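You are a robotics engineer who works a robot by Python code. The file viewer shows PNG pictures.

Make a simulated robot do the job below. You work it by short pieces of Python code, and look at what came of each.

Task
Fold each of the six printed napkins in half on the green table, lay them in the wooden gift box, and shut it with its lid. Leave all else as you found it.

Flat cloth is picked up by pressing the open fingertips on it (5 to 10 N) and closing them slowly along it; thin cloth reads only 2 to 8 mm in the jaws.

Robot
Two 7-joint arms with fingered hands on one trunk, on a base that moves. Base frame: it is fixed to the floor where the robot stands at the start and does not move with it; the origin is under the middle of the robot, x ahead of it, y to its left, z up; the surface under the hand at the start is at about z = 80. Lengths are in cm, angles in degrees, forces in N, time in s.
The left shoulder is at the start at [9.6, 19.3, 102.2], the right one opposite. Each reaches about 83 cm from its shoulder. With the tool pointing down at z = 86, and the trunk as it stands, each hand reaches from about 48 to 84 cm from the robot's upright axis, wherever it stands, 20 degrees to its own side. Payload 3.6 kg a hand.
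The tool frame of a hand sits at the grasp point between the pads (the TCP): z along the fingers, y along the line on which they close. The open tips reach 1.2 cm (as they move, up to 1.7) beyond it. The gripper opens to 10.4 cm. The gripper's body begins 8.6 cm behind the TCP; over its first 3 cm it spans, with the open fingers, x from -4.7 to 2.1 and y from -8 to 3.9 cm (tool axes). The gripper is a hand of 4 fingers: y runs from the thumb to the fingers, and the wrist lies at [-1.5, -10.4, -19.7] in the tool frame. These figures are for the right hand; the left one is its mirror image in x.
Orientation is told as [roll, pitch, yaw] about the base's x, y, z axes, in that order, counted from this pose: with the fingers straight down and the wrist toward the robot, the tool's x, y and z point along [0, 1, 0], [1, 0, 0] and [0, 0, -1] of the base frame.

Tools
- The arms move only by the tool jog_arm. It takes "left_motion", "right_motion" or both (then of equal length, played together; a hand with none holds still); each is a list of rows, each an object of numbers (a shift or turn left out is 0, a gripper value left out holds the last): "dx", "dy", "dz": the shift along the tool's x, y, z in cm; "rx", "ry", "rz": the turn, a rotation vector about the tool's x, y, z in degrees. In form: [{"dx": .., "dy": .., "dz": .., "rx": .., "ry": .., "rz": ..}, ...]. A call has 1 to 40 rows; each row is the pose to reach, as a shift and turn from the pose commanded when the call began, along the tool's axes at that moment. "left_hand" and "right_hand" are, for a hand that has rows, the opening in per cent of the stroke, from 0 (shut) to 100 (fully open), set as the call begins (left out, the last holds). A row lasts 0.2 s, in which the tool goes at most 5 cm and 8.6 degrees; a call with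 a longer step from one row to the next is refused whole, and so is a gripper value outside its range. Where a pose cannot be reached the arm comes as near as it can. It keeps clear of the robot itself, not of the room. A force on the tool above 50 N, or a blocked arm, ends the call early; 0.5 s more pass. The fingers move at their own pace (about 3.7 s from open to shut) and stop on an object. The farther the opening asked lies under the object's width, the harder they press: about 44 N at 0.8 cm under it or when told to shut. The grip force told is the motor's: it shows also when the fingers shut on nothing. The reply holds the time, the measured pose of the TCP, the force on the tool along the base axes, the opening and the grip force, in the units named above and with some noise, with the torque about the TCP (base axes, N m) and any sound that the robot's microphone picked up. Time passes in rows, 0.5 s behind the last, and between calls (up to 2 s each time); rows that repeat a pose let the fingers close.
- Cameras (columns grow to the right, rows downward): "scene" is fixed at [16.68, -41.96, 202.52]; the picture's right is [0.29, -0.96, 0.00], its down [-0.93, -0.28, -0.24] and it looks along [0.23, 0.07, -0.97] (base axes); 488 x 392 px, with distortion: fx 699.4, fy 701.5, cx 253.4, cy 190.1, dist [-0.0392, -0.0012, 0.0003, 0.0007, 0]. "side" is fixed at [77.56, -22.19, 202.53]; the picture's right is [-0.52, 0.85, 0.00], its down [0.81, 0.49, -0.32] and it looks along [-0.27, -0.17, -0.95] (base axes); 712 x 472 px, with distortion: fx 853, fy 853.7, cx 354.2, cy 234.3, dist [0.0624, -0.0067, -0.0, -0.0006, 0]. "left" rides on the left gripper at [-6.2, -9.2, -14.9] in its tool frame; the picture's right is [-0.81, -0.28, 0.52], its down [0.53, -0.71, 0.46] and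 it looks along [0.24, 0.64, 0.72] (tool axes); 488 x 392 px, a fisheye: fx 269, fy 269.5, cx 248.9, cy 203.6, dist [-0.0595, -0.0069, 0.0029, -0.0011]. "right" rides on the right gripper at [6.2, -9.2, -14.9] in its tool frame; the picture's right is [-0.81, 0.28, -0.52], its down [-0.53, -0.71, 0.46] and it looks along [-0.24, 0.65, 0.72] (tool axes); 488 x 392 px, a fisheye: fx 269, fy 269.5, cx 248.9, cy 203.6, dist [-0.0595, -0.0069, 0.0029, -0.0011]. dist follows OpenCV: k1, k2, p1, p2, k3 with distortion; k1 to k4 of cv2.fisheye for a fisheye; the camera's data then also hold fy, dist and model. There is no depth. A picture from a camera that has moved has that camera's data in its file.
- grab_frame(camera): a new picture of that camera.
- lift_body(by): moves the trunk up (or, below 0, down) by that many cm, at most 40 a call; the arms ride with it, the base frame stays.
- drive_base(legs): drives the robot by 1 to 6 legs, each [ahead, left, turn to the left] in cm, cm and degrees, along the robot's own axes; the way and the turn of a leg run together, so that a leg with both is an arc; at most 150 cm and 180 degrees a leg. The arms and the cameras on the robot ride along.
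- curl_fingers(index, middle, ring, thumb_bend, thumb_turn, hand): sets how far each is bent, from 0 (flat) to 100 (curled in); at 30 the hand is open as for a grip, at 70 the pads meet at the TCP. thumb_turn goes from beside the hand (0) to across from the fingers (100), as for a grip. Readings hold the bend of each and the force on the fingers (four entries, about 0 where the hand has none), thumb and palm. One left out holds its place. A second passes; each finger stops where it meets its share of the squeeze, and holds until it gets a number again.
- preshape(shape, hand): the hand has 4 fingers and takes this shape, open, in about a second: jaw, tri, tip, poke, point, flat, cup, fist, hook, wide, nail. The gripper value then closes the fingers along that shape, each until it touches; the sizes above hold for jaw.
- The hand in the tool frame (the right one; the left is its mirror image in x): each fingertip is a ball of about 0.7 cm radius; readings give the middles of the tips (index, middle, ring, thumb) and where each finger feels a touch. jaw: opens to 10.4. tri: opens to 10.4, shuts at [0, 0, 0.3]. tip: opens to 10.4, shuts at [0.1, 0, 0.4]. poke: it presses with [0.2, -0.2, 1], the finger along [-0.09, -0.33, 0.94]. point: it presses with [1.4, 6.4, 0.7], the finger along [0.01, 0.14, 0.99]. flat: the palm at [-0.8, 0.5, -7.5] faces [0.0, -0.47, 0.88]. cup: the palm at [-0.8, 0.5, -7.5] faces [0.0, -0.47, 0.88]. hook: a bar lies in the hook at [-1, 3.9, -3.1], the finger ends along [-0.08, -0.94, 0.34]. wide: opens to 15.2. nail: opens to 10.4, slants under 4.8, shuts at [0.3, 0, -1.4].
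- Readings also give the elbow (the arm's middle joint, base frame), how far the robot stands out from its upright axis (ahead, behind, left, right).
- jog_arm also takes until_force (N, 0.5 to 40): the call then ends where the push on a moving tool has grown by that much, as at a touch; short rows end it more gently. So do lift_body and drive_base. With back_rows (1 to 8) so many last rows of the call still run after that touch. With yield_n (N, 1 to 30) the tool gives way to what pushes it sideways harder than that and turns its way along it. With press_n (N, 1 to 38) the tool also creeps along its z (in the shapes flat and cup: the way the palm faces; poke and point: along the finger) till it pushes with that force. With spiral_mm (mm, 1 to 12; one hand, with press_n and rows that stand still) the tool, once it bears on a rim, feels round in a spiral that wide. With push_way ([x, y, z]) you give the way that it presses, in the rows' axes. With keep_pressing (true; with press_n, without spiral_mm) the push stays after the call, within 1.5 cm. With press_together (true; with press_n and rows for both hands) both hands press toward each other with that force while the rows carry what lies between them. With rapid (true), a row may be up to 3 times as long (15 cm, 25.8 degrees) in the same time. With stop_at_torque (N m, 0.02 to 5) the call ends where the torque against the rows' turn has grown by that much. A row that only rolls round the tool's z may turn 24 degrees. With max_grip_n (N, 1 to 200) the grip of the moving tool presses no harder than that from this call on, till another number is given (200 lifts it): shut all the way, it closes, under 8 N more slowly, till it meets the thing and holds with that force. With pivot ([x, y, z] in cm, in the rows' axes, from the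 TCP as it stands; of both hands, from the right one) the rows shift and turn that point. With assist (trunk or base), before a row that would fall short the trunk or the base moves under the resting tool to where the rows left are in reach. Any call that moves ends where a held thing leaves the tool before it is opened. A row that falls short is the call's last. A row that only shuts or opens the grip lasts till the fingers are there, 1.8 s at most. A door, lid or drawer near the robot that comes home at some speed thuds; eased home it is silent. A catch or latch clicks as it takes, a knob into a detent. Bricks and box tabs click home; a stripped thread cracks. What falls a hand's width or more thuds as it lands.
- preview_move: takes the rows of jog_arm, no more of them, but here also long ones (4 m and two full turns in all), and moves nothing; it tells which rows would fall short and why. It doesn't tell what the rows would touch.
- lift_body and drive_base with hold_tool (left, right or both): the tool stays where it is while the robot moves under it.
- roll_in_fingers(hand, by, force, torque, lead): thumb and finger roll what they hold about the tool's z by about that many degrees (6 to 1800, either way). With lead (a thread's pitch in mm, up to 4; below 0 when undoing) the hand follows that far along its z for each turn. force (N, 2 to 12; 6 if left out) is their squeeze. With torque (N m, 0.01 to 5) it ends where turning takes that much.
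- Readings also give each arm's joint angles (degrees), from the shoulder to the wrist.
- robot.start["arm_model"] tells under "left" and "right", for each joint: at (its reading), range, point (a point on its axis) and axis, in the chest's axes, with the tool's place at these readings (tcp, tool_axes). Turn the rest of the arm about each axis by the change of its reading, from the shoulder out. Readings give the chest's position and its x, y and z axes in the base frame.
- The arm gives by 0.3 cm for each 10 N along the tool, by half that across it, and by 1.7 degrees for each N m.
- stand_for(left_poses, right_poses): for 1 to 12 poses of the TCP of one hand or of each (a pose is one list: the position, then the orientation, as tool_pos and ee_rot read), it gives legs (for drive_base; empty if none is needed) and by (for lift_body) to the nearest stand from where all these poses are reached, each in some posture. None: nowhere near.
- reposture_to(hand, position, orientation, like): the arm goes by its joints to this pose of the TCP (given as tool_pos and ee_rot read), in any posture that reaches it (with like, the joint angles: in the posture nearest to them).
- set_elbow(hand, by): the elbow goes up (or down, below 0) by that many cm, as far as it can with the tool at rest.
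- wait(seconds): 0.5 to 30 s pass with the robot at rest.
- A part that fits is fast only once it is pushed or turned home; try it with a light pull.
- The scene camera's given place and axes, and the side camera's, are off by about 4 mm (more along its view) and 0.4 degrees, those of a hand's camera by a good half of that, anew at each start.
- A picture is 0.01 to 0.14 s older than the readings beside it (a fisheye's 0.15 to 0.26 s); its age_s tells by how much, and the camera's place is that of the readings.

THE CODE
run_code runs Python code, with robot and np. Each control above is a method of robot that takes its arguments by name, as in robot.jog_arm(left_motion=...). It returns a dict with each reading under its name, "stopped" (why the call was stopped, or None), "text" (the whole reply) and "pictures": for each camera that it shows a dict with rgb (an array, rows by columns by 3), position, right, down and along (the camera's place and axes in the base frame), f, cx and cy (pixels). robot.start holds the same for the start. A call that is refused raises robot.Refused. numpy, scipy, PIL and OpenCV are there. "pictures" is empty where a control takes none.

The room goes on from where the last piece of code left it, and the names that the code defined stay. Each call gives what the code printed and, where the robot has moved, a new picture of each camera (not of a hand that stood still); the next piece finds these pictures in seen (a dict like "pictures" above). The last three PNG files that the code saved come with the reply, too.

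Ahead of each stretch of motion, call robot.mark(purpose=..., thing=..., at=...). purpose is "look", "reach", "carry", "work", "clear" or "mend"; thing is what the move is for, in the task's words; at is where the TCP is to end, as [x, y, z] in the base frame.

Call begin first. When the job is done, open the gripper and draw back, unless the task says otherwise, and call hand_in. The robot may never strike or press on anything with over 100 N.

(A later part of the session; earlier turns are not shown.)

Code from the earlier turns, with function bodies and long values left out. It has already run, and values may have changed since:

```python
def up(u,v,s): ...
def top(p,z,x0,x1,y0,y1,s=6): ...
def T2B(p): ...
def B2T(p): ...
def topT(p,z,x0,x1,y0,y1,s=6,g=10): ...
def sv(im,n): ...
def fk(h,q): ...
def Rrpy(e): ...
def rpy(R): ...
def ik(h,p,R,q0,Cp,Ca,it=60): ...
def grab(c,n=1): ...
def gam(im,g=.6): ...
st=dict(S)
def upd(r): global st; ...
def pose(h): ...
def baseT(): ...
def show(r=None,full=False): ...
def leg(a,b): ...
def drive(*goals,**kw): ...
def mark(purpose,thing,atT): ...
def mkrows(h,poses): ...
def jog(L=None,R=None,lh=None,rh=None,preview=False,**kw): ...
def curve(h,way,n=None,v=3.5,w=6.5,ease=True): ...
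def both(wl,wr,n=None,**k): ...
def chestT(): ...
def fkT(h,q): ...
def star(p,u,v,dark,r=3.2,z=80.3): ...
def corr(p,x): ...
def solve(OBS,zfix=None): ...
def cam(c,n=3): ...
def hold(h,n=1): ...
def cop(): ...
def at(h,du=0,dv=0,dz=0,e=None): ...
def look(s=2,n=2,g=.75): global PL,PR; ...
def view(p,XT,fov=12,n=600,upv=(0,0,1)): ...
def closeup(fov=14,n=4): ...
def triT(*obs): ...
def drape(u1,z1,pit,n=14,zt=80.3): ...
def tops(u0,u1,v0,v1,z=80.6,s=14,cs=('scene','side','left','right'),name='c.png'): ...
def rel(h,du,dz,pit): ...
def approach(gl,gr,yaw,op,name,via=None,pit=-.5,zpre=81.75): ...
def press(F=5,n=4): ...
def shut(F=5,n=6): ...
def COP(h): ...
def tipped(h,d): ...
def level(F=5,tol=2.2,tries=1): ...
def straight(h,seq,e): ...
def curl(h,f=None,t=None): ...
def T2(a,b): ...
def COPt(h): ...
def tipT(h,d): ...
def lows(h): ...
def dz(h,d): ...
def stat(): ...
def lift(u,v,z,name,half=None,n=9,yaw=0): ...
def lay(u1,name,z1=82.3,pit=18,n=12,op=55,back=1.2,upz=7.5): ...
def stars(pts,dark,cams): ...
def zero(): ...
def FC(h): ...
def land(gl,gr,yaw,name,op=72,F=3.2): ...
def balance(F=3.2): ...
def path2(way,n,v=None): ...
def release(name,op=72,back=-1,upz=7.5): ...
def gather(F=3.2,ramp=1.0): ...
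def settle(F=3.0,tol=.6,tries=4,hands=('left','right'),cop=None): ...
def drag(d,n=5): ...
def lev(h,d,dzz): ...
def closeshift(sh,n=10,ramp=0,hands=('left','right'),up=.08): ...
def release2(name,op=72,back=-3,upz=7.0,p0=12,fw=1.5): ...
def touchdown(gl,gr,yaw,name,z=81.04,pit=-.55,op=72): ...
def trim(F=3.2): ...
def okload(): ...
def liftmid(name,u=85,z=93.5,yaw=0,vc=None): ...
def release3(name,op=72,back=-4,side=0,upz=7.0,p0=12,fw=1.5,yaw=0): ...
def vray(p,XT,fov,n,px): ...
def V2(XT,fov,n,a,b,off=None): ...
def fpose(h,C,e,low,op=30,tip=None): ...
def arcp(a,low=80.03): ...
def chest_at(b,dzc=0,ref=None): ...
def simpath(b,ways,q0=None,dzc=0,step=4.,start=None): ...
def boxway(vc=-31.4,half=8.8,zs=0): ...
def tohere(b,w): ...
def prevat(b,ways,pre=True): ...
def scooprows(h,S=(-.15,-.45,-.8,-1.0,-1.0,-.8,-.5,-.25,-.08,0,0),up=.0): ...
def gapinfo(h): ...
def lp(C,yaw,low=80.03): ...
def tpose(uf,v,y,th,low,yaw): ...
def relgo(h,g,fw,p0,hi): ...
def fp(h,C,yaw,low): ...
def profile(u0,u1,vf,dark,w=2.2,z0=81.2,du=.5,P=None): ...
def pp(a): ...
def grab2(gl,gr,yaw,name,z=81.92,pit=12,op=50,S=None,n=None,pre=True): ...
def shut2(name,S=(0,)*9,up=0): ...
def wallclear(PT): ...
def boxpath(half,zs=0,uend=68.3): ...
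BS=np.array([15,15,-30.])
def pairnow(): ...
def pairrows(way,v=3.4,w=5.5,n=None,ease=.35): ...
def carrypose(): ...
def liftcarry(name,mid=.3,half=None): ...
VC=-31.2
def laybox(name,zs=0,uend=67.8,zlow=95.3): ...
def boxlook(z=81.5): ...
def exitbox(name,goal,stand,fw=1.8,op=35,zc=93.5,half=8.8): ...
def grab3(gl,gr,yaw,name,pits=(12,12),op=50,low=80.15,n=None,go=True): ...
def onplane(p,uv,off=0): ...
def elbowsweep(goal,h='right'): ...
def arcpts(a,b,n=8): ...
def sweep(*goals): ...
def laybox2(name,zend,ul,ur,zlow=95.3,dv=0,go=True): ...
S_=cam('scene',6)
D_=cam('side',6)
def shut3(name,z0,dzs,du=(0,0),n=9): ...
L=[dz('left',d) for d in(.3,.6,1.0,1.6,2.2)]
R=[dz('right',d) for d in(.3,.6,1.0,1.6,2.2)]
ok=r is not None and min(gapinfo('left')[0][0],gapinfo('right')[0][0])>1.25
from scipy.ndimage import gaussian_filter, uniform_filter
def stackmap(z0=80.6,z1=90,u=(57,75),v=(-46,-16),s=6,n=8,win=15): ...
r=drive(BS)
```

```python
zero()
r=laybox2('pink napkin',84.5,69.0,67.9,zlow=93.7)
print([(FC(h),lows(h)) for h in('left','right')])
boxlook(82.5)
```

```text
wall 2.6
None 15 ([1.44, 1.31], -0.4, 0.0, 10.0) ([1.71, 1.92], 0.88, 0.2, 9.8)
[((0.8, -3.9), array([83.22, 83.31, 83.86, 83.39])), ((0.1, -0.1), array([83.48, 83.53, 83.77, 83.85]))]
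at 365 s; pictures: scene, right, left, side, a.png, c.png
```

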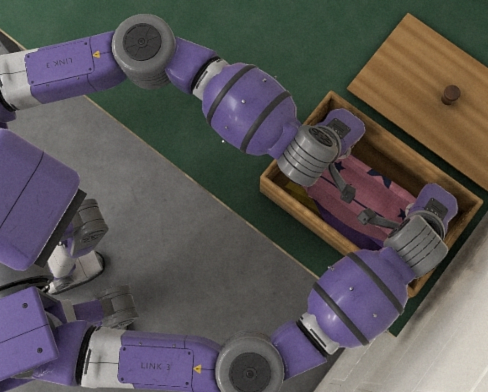

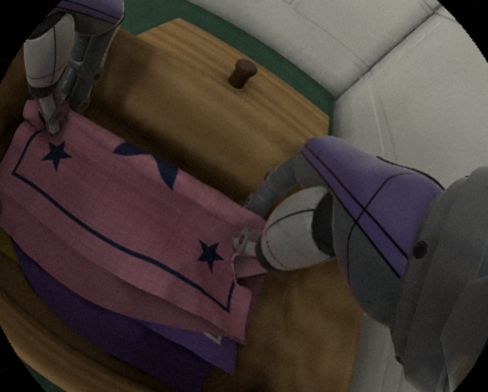

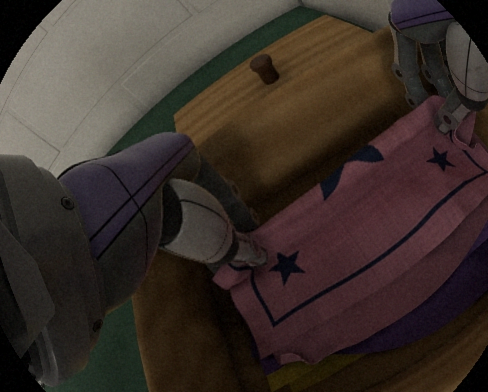

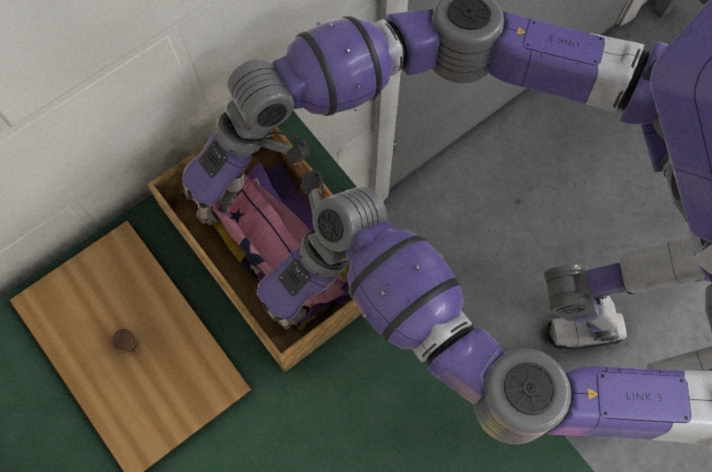

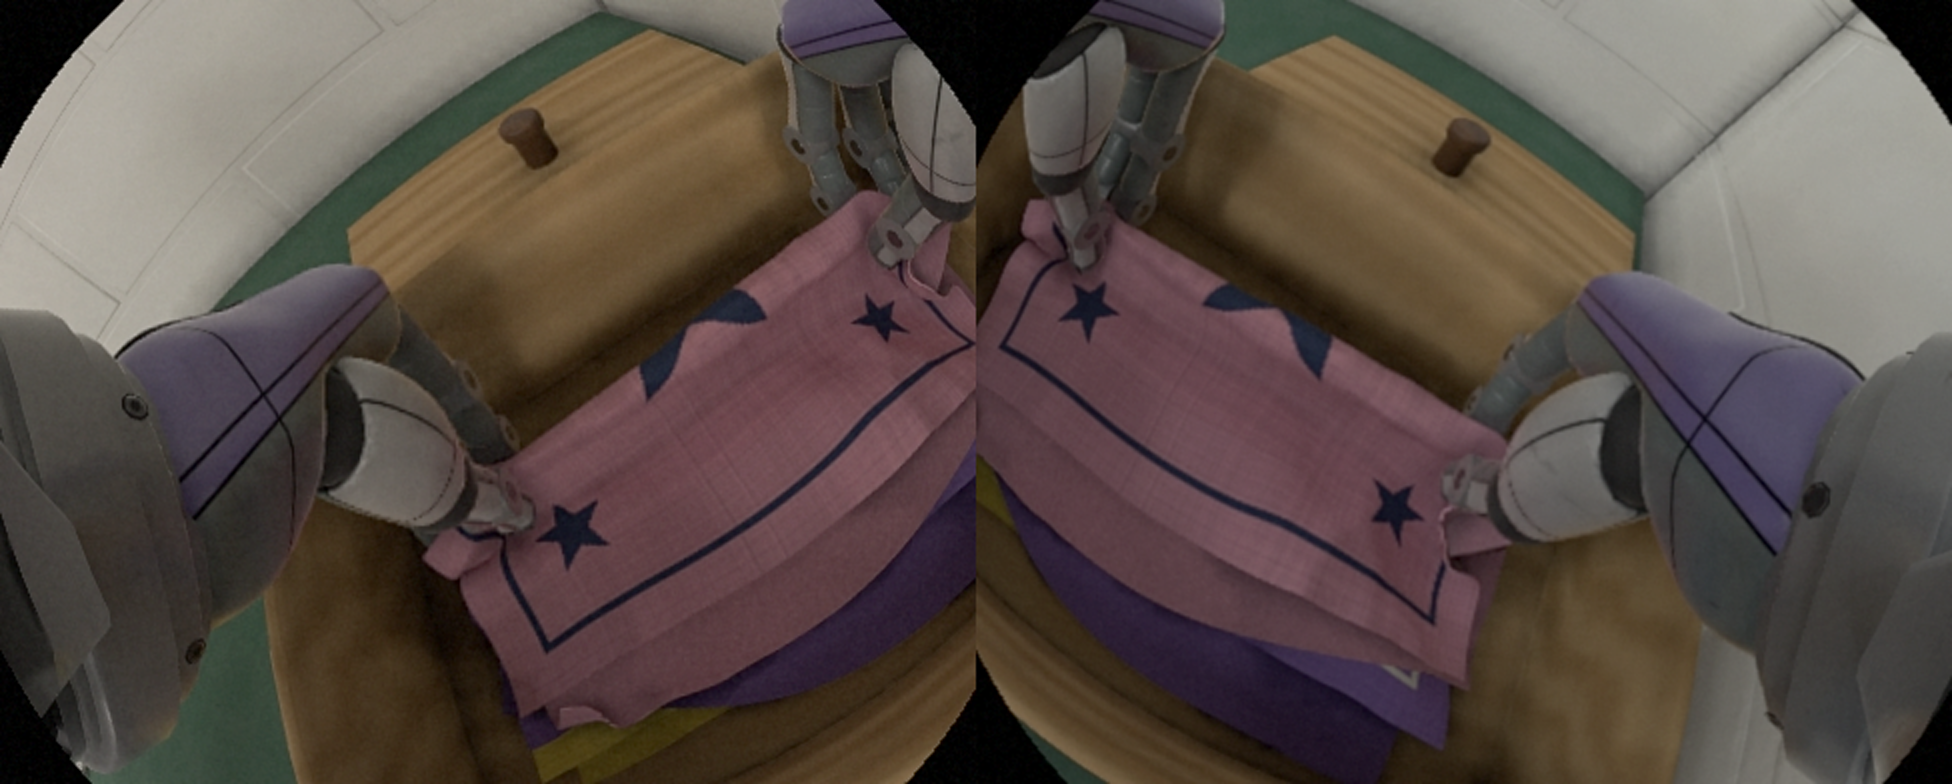

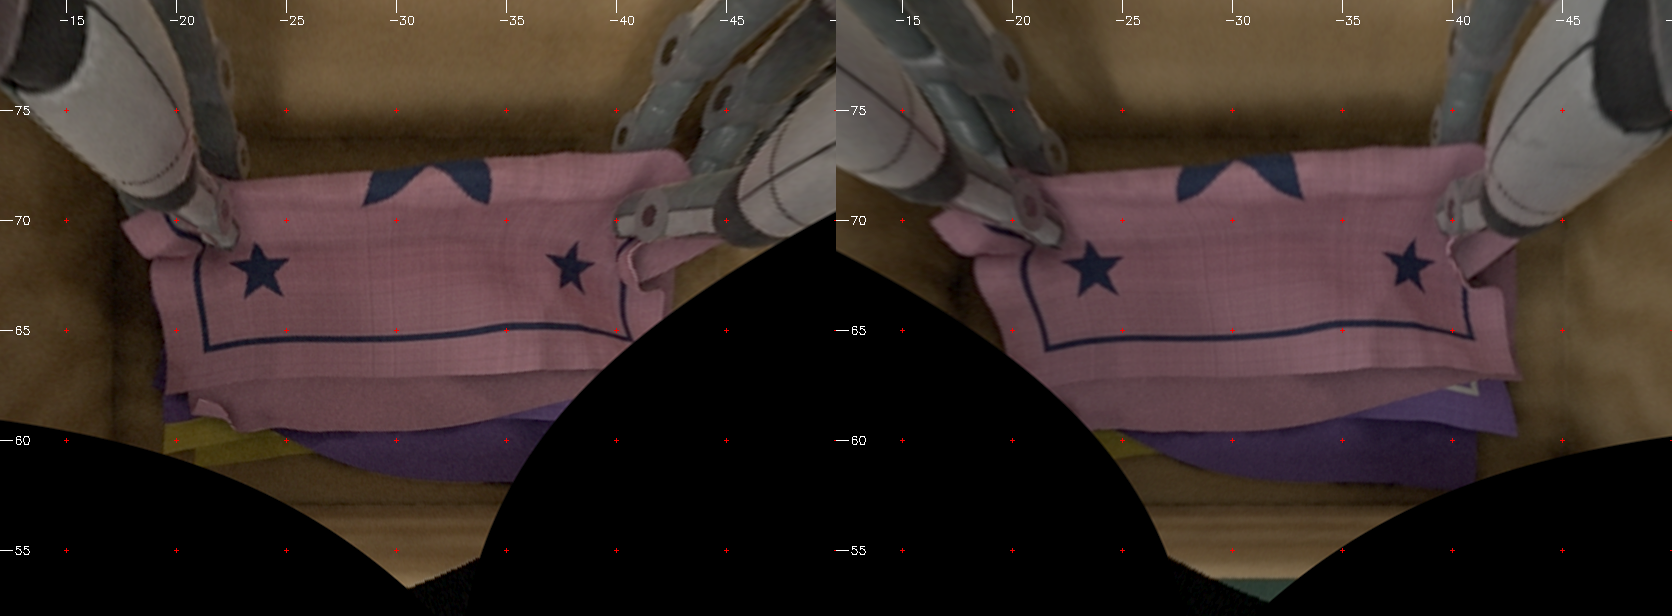

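```python
r=exitbox('pink napkin',goal=[70.5,60.5,93.5,0,0],stand=[11.5,57,0],fw=.7,op=32)
def boxview(z=82.5):
    global S_,D_
    look(n=4);S_=cam('scene',6);D_=cam('side',6)
    sv(gam(np.vstack([np.hstack([topT(p,z,52,80,-50,-12,20,5) for p in q]) for q in((PL,PR),(S_,D_))]),.6),'c.png')
boxview(83)
```

```text
wall 3.6
None 18
at 369 s; pictures: scene, right, left, side, a.png, c.png
```

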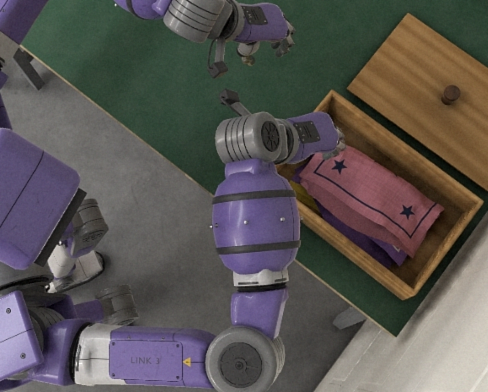

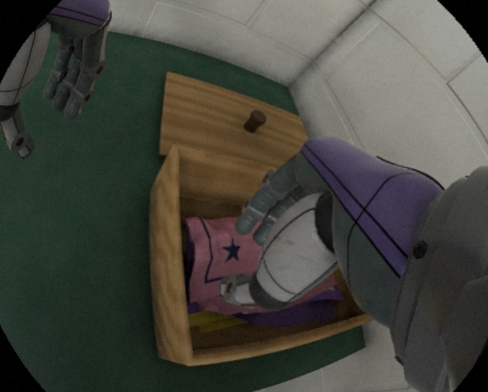

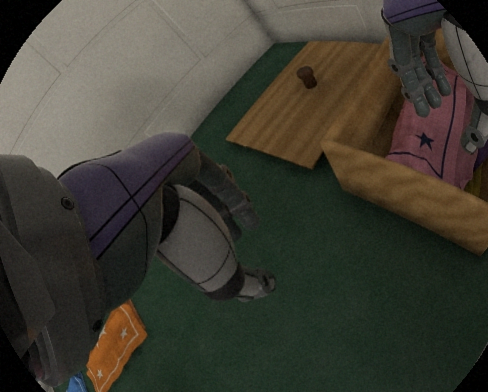

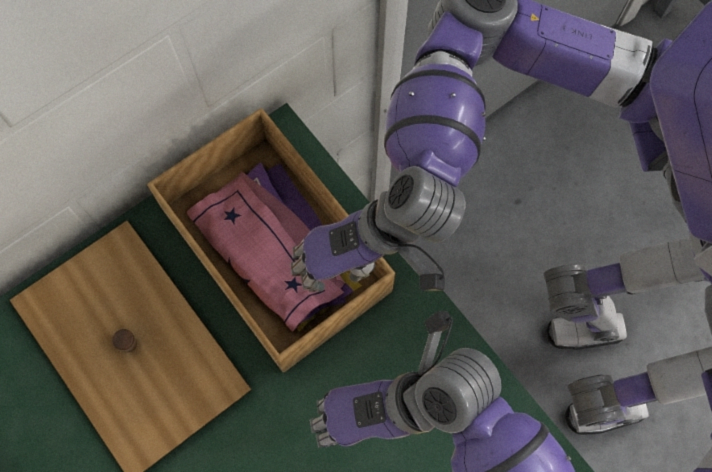

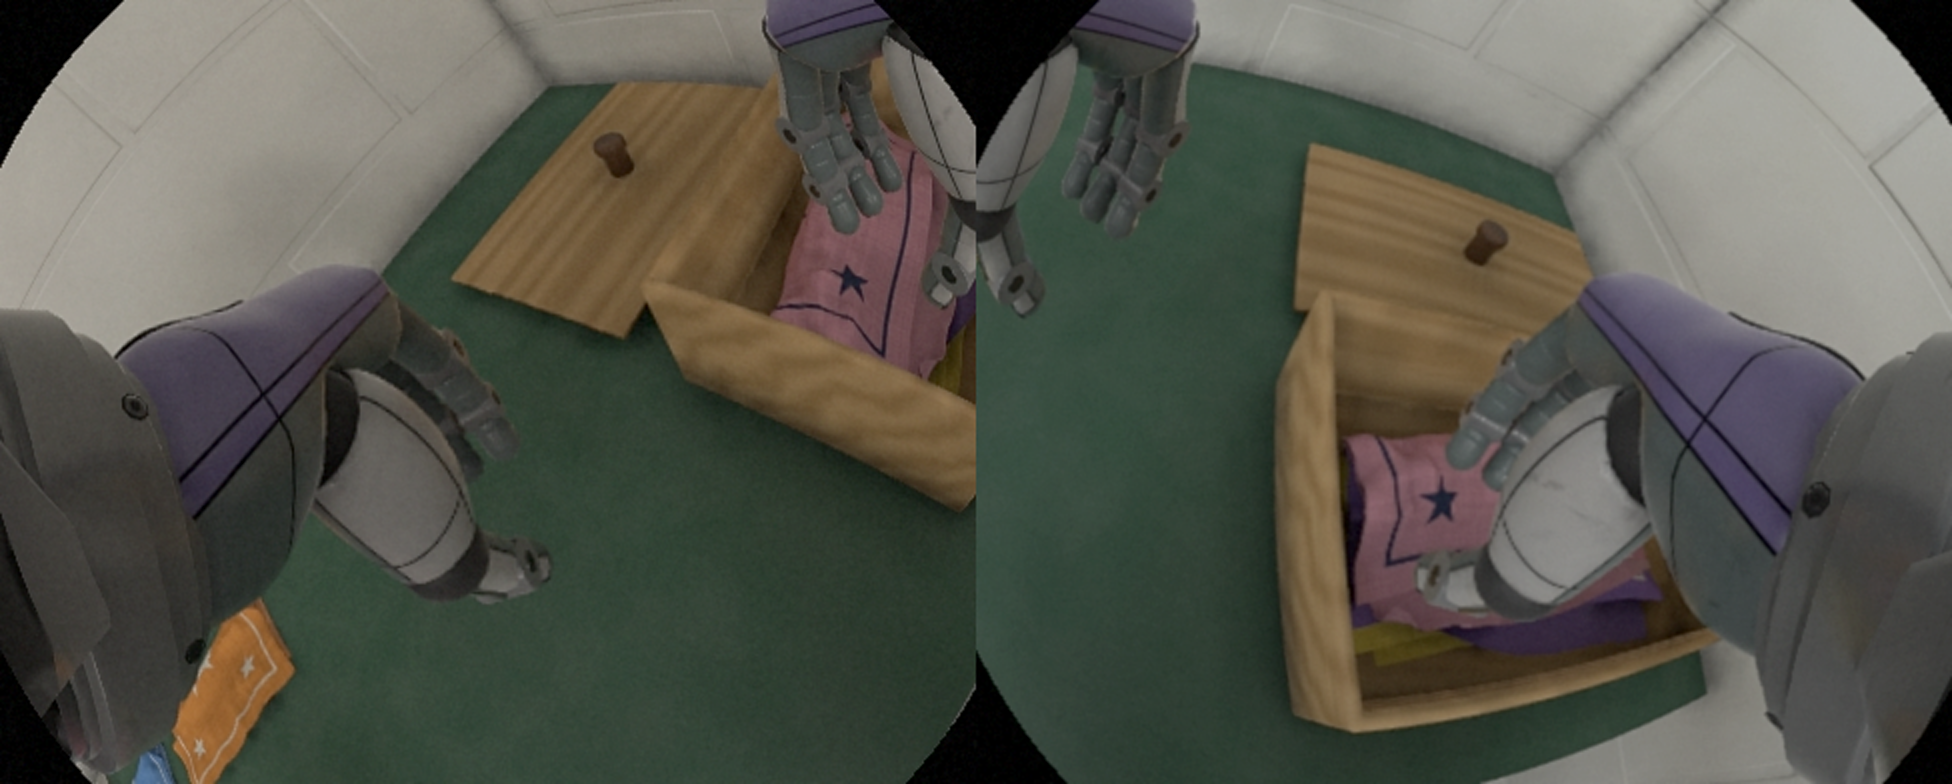

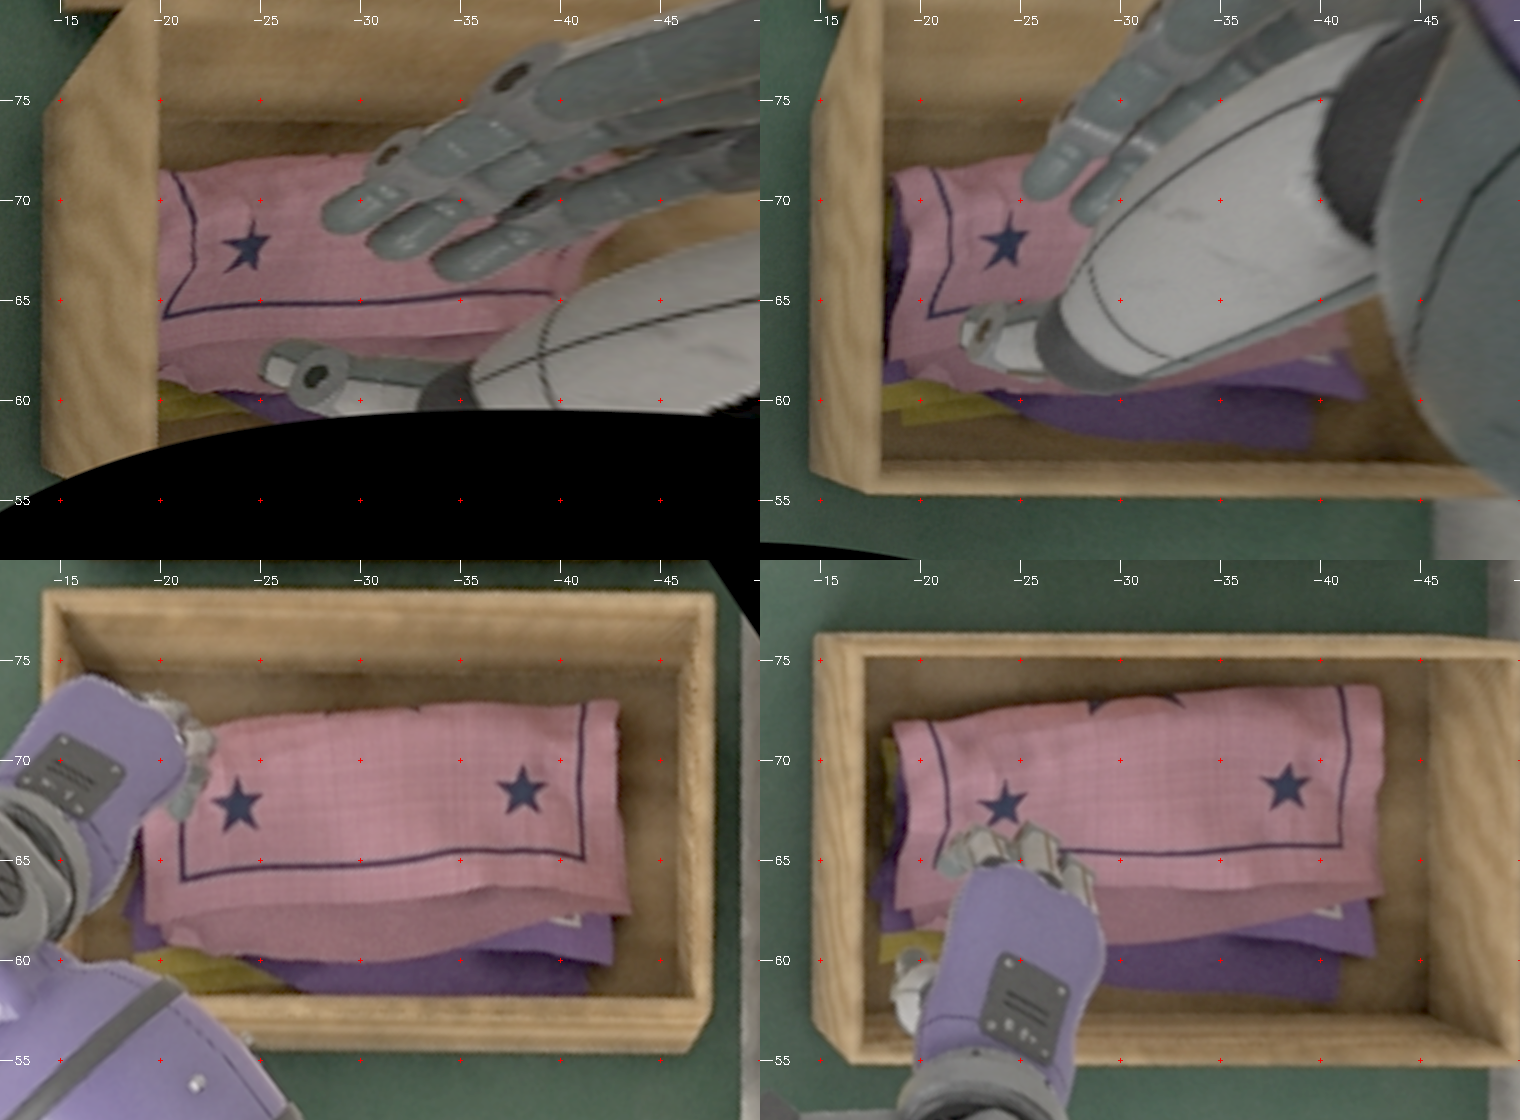

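```python
g=[11.5,57,0];print(sweep(g),arcpts(baseT(),g,5).round(1))
mark('reach','white napkin',[70.5,60.5,93.5])
r=drive(g);print(r['stopped'],baseT(),pairnow())
look(n=6)
sv(gam(np.hstack([topT(p,81.2,58,82,43,79,20,5) for p in(PL,PR)]),.9),'c.png')
```

```text
9.6 [[ 14.8  14.9 -29.3]
 [ 16.   25.5 -22. ]
 [ 15.8  36.1 -14.6]
 [ 14.3  46.7  -7.3]
 [ 11.5  57.    0. ]]
None [11.81664246 56.6686109  -0.1       ] [70.63179168 59.96502151 93.55       -0.26055916 -0.2        -0.2
  8.85251377]
at 373 s; pictures: scene, right, left, side, a.png, c.png
```

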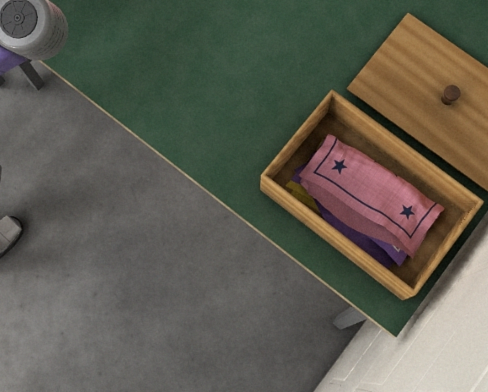

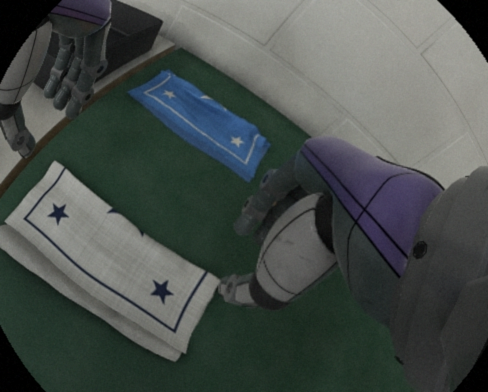

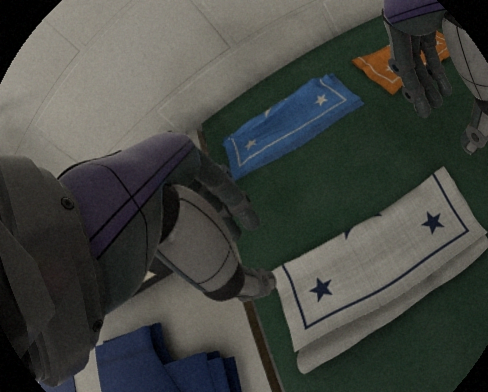

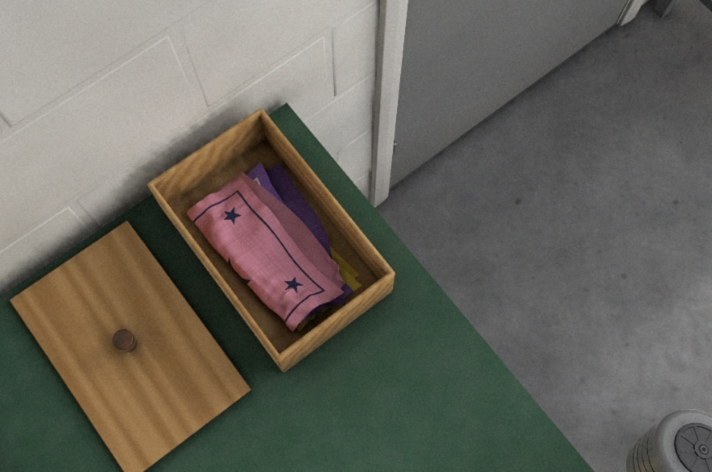

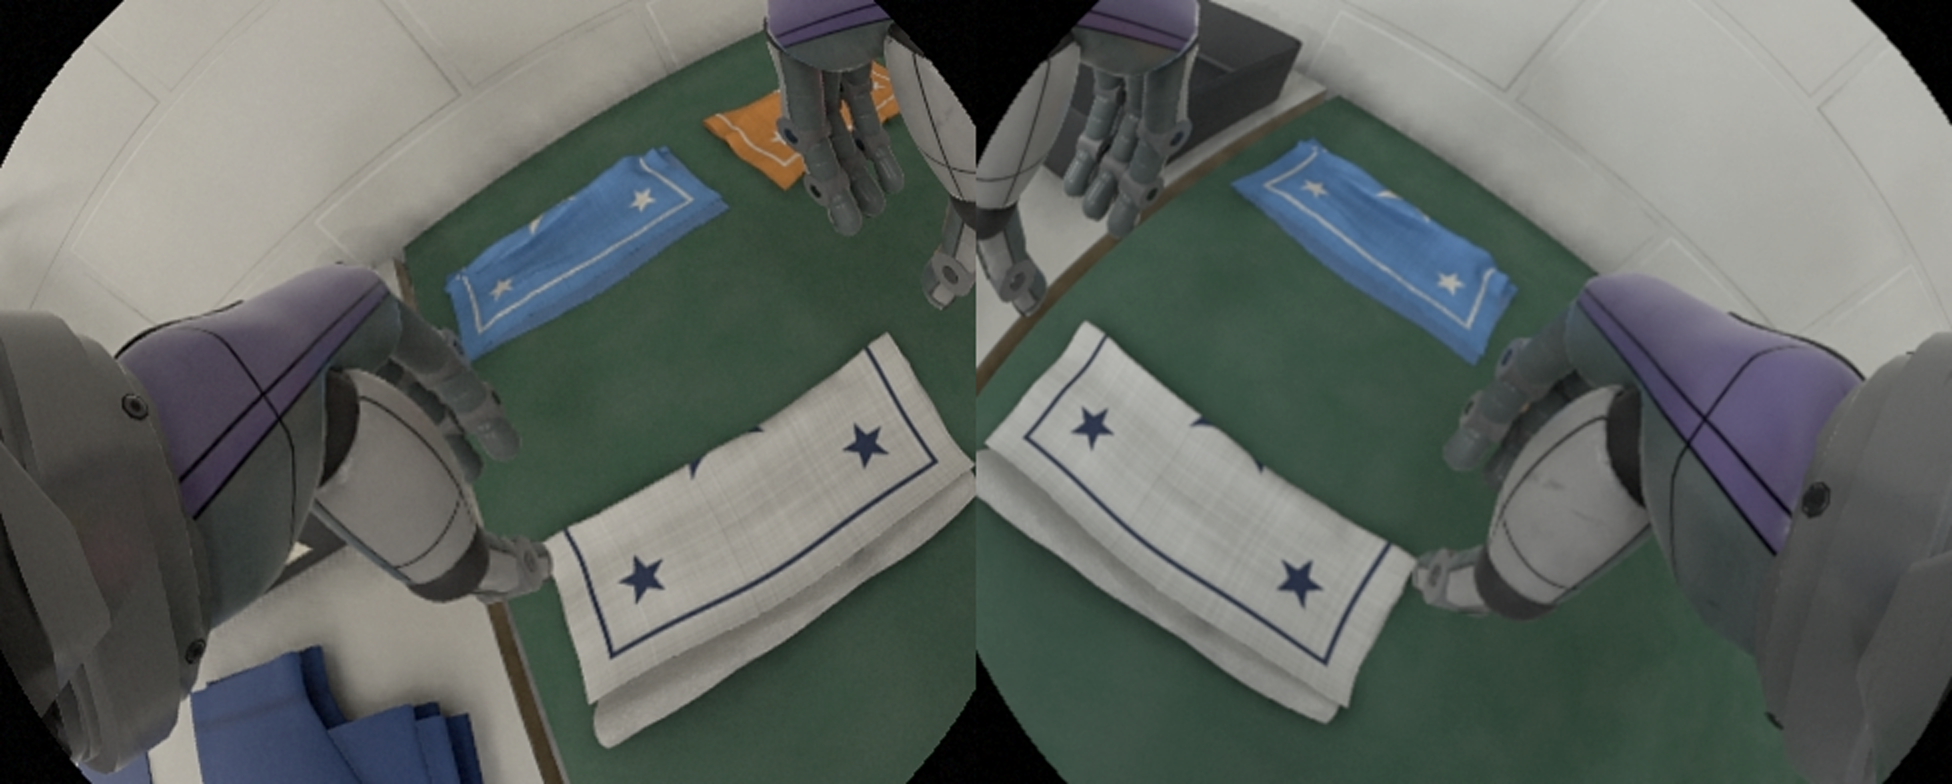

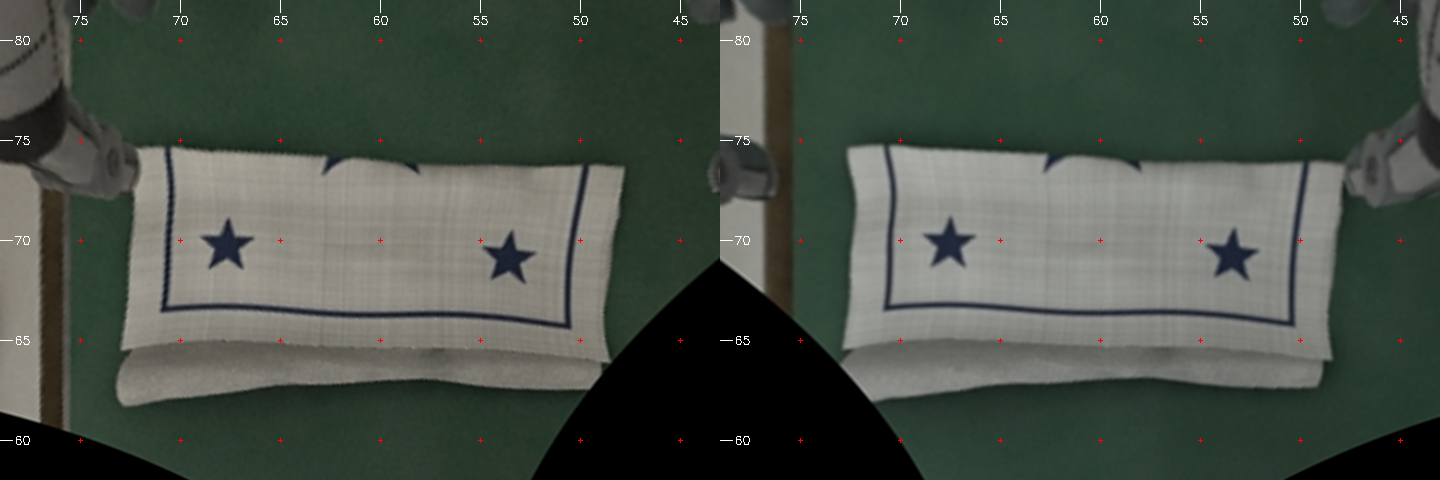

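```python
look(n=12)
a=profile(67.5,75,lambda u:70.7,True,w=1.8);pp(a);print()
b=profile(66.5,74.5,lambda u:50.4,True,w=1.8);pp(b)
print('bottom corner L',T2((600,742),(975,480)),' R',T2((975,492),(1330,722)))
sv(gam(np.vstack([np.hstack([view(PL,[64,71,80.8],10,480),view(PR,[64,71,80.8],10,480)]),np.hstack([view(PL,[64,50,80.8],10,480),view(PR,[64,50,80.8],10,480)])]),.8),'b.png')
sv(gam(np.vstack([np.hstack([topT(p,z,59,68,46,76,24,5) for p in(PL,PR)]) for z in(80.2,81.2,82.2)]),.8),'c.png')
```

```text
(67.6 70.9 80.6) (68.2 70.9 80.4) (68.7 70.8 80.6) (69.1 70.7 80.8) (69.6 70.7 80.8) (70.1 70.7 80.8) (70.6 70.6 81.0) (71.2 70.6 80.8) (71.7 70.6 80.8) (72.3 70.6 80.6) (72.8 70.6 80.6) (73.2 70.6 80.8) (73.6 70.6 81.0) (74.0 70.6 81.2) (74.4 70.6 81.4)

(66.7 50.2 80.2) (67.2 50.2 80.2) (67.7 50.2 80.2) (68.2 50.2 80.4) (68.8 50.1 80.2) (69.3 50.1 80.2) (69.7 50.1 80.4) (70.3 50.1 80.4) (70.7 50.0 80.6) (71.2 50.1 80.8) (71.7 50.0 80.8) (72.1 49.9 81.0) (72.6 49.9 81.0) (73.1 49.8 81.2) (73.6 49.8 81.2)
bottom corner L (array([62.6, 75.8, 74.1]), [array([-0.4, -0.9]), array([-0.5,  0.9])])  R (array([62.9, 48.2, 78.5]), [array([-0.3, -0.4]), array([-0.1,  0.5])])
at 373 s; pictures: a.png, b.png, c.png
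```

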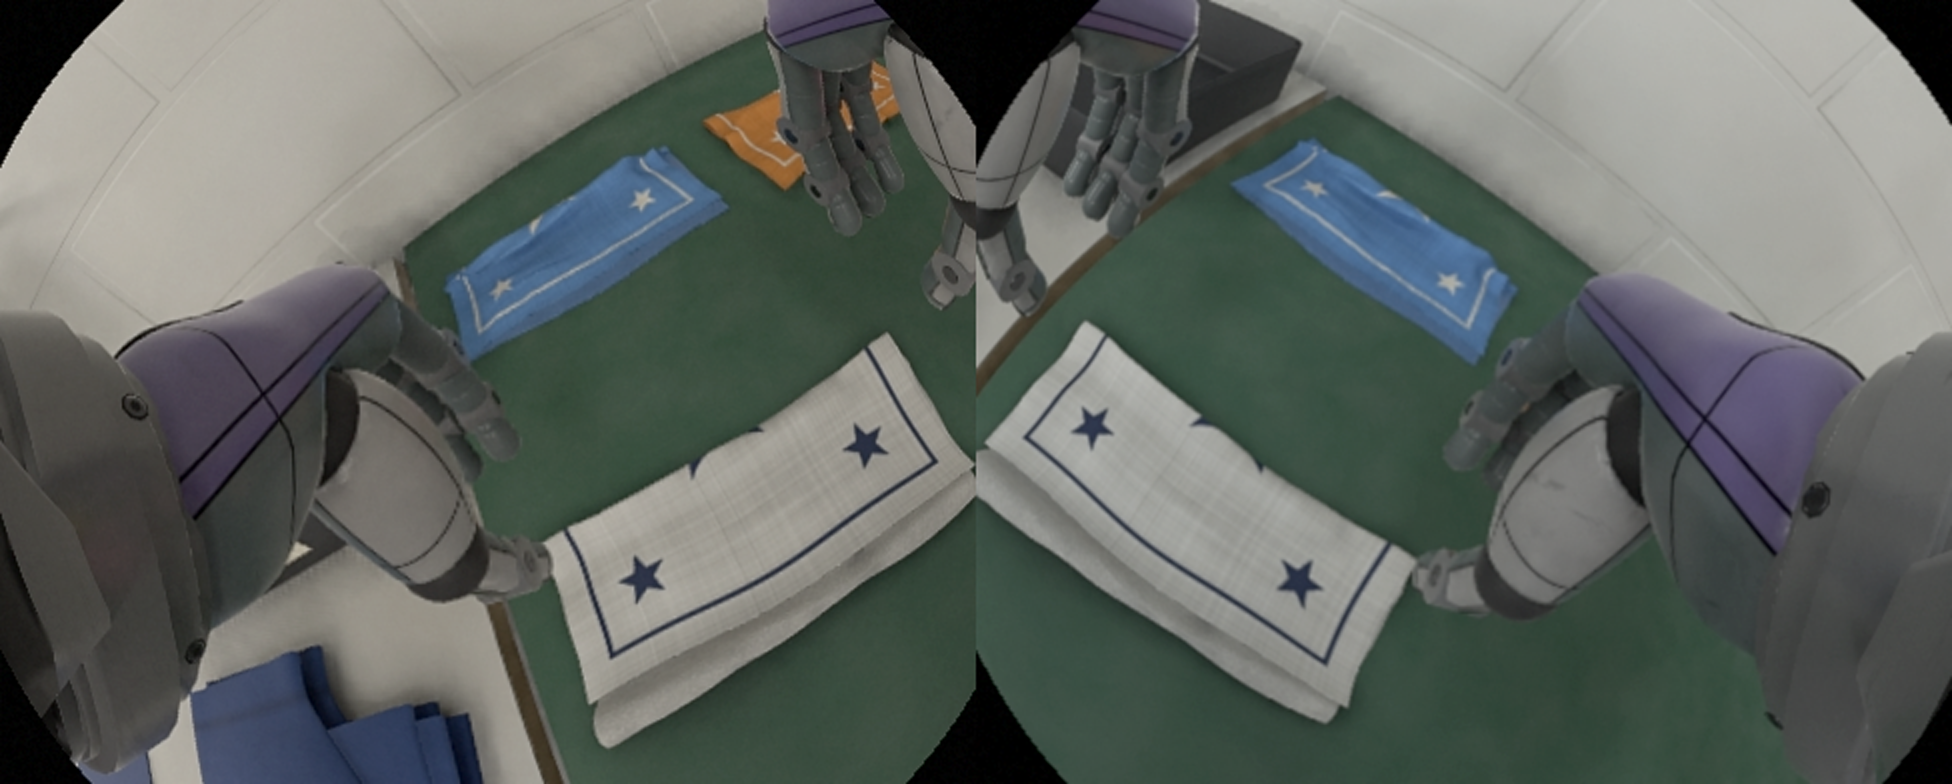

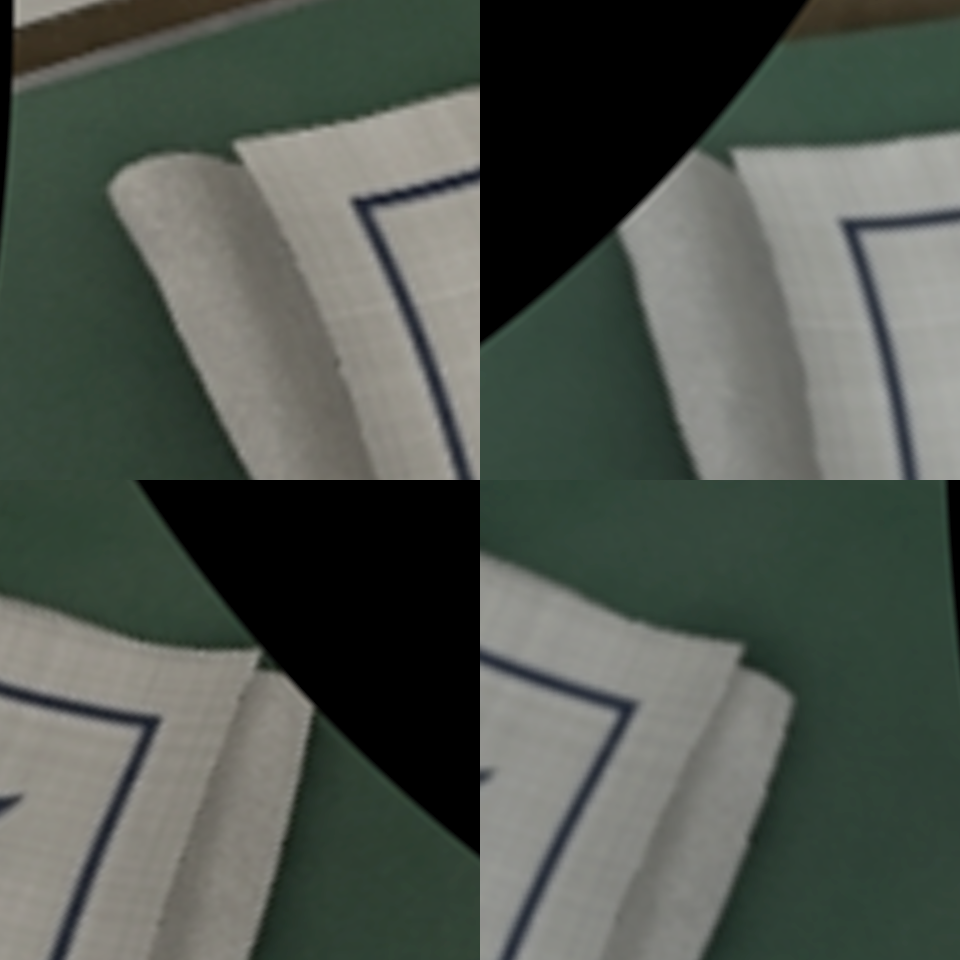

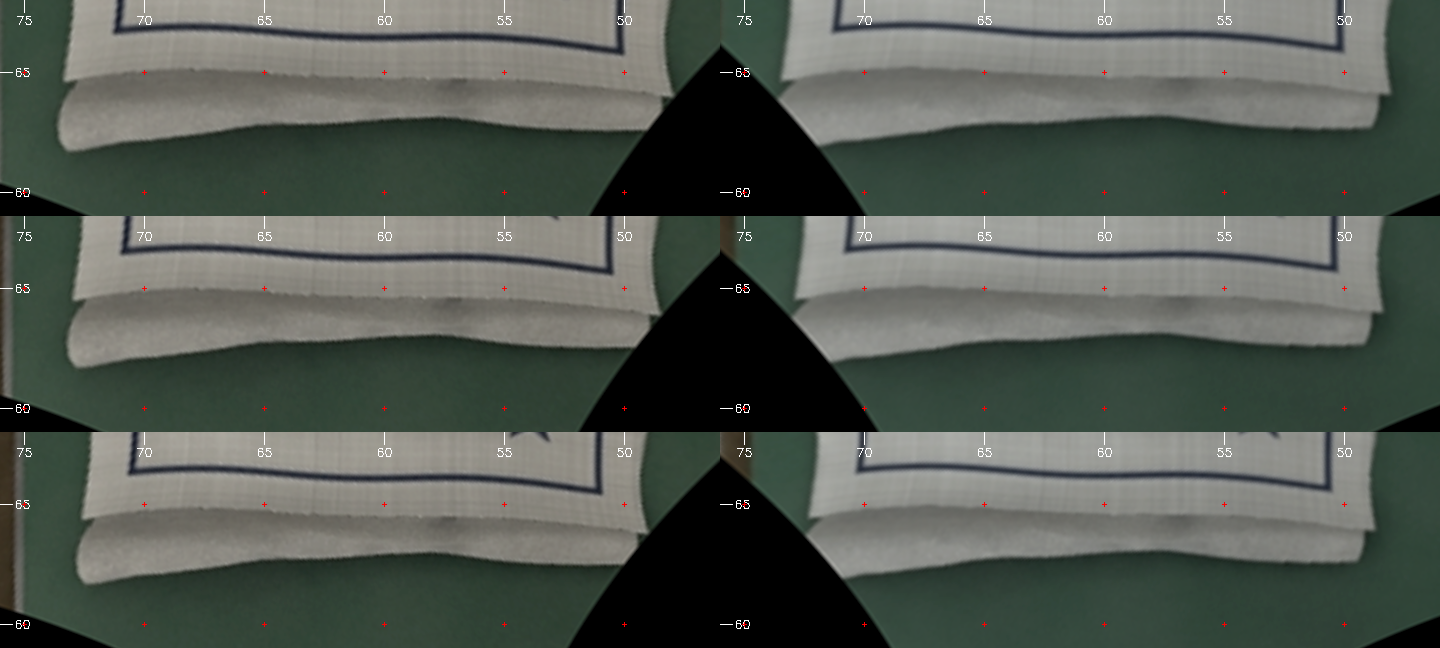

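```python
r=grab3([72.2,69.2],[71.5,51.7],-2.3,'white napkin',pits=(3,3),op=58,low=80.1)
closeup(16)
```

```text
None [(array([72.17, 69.22, 81.39]), (0.2, -0.5), array([80.1 , 80.04, 80.41, 80.61])), (array([71.48, 51.74, 81.39]), (0.9, 2.1), array([80.12, 80.09, 80.45, 80.56]))]
at 375 s; pictures: scene, right, left, side, a.png, b.png
```

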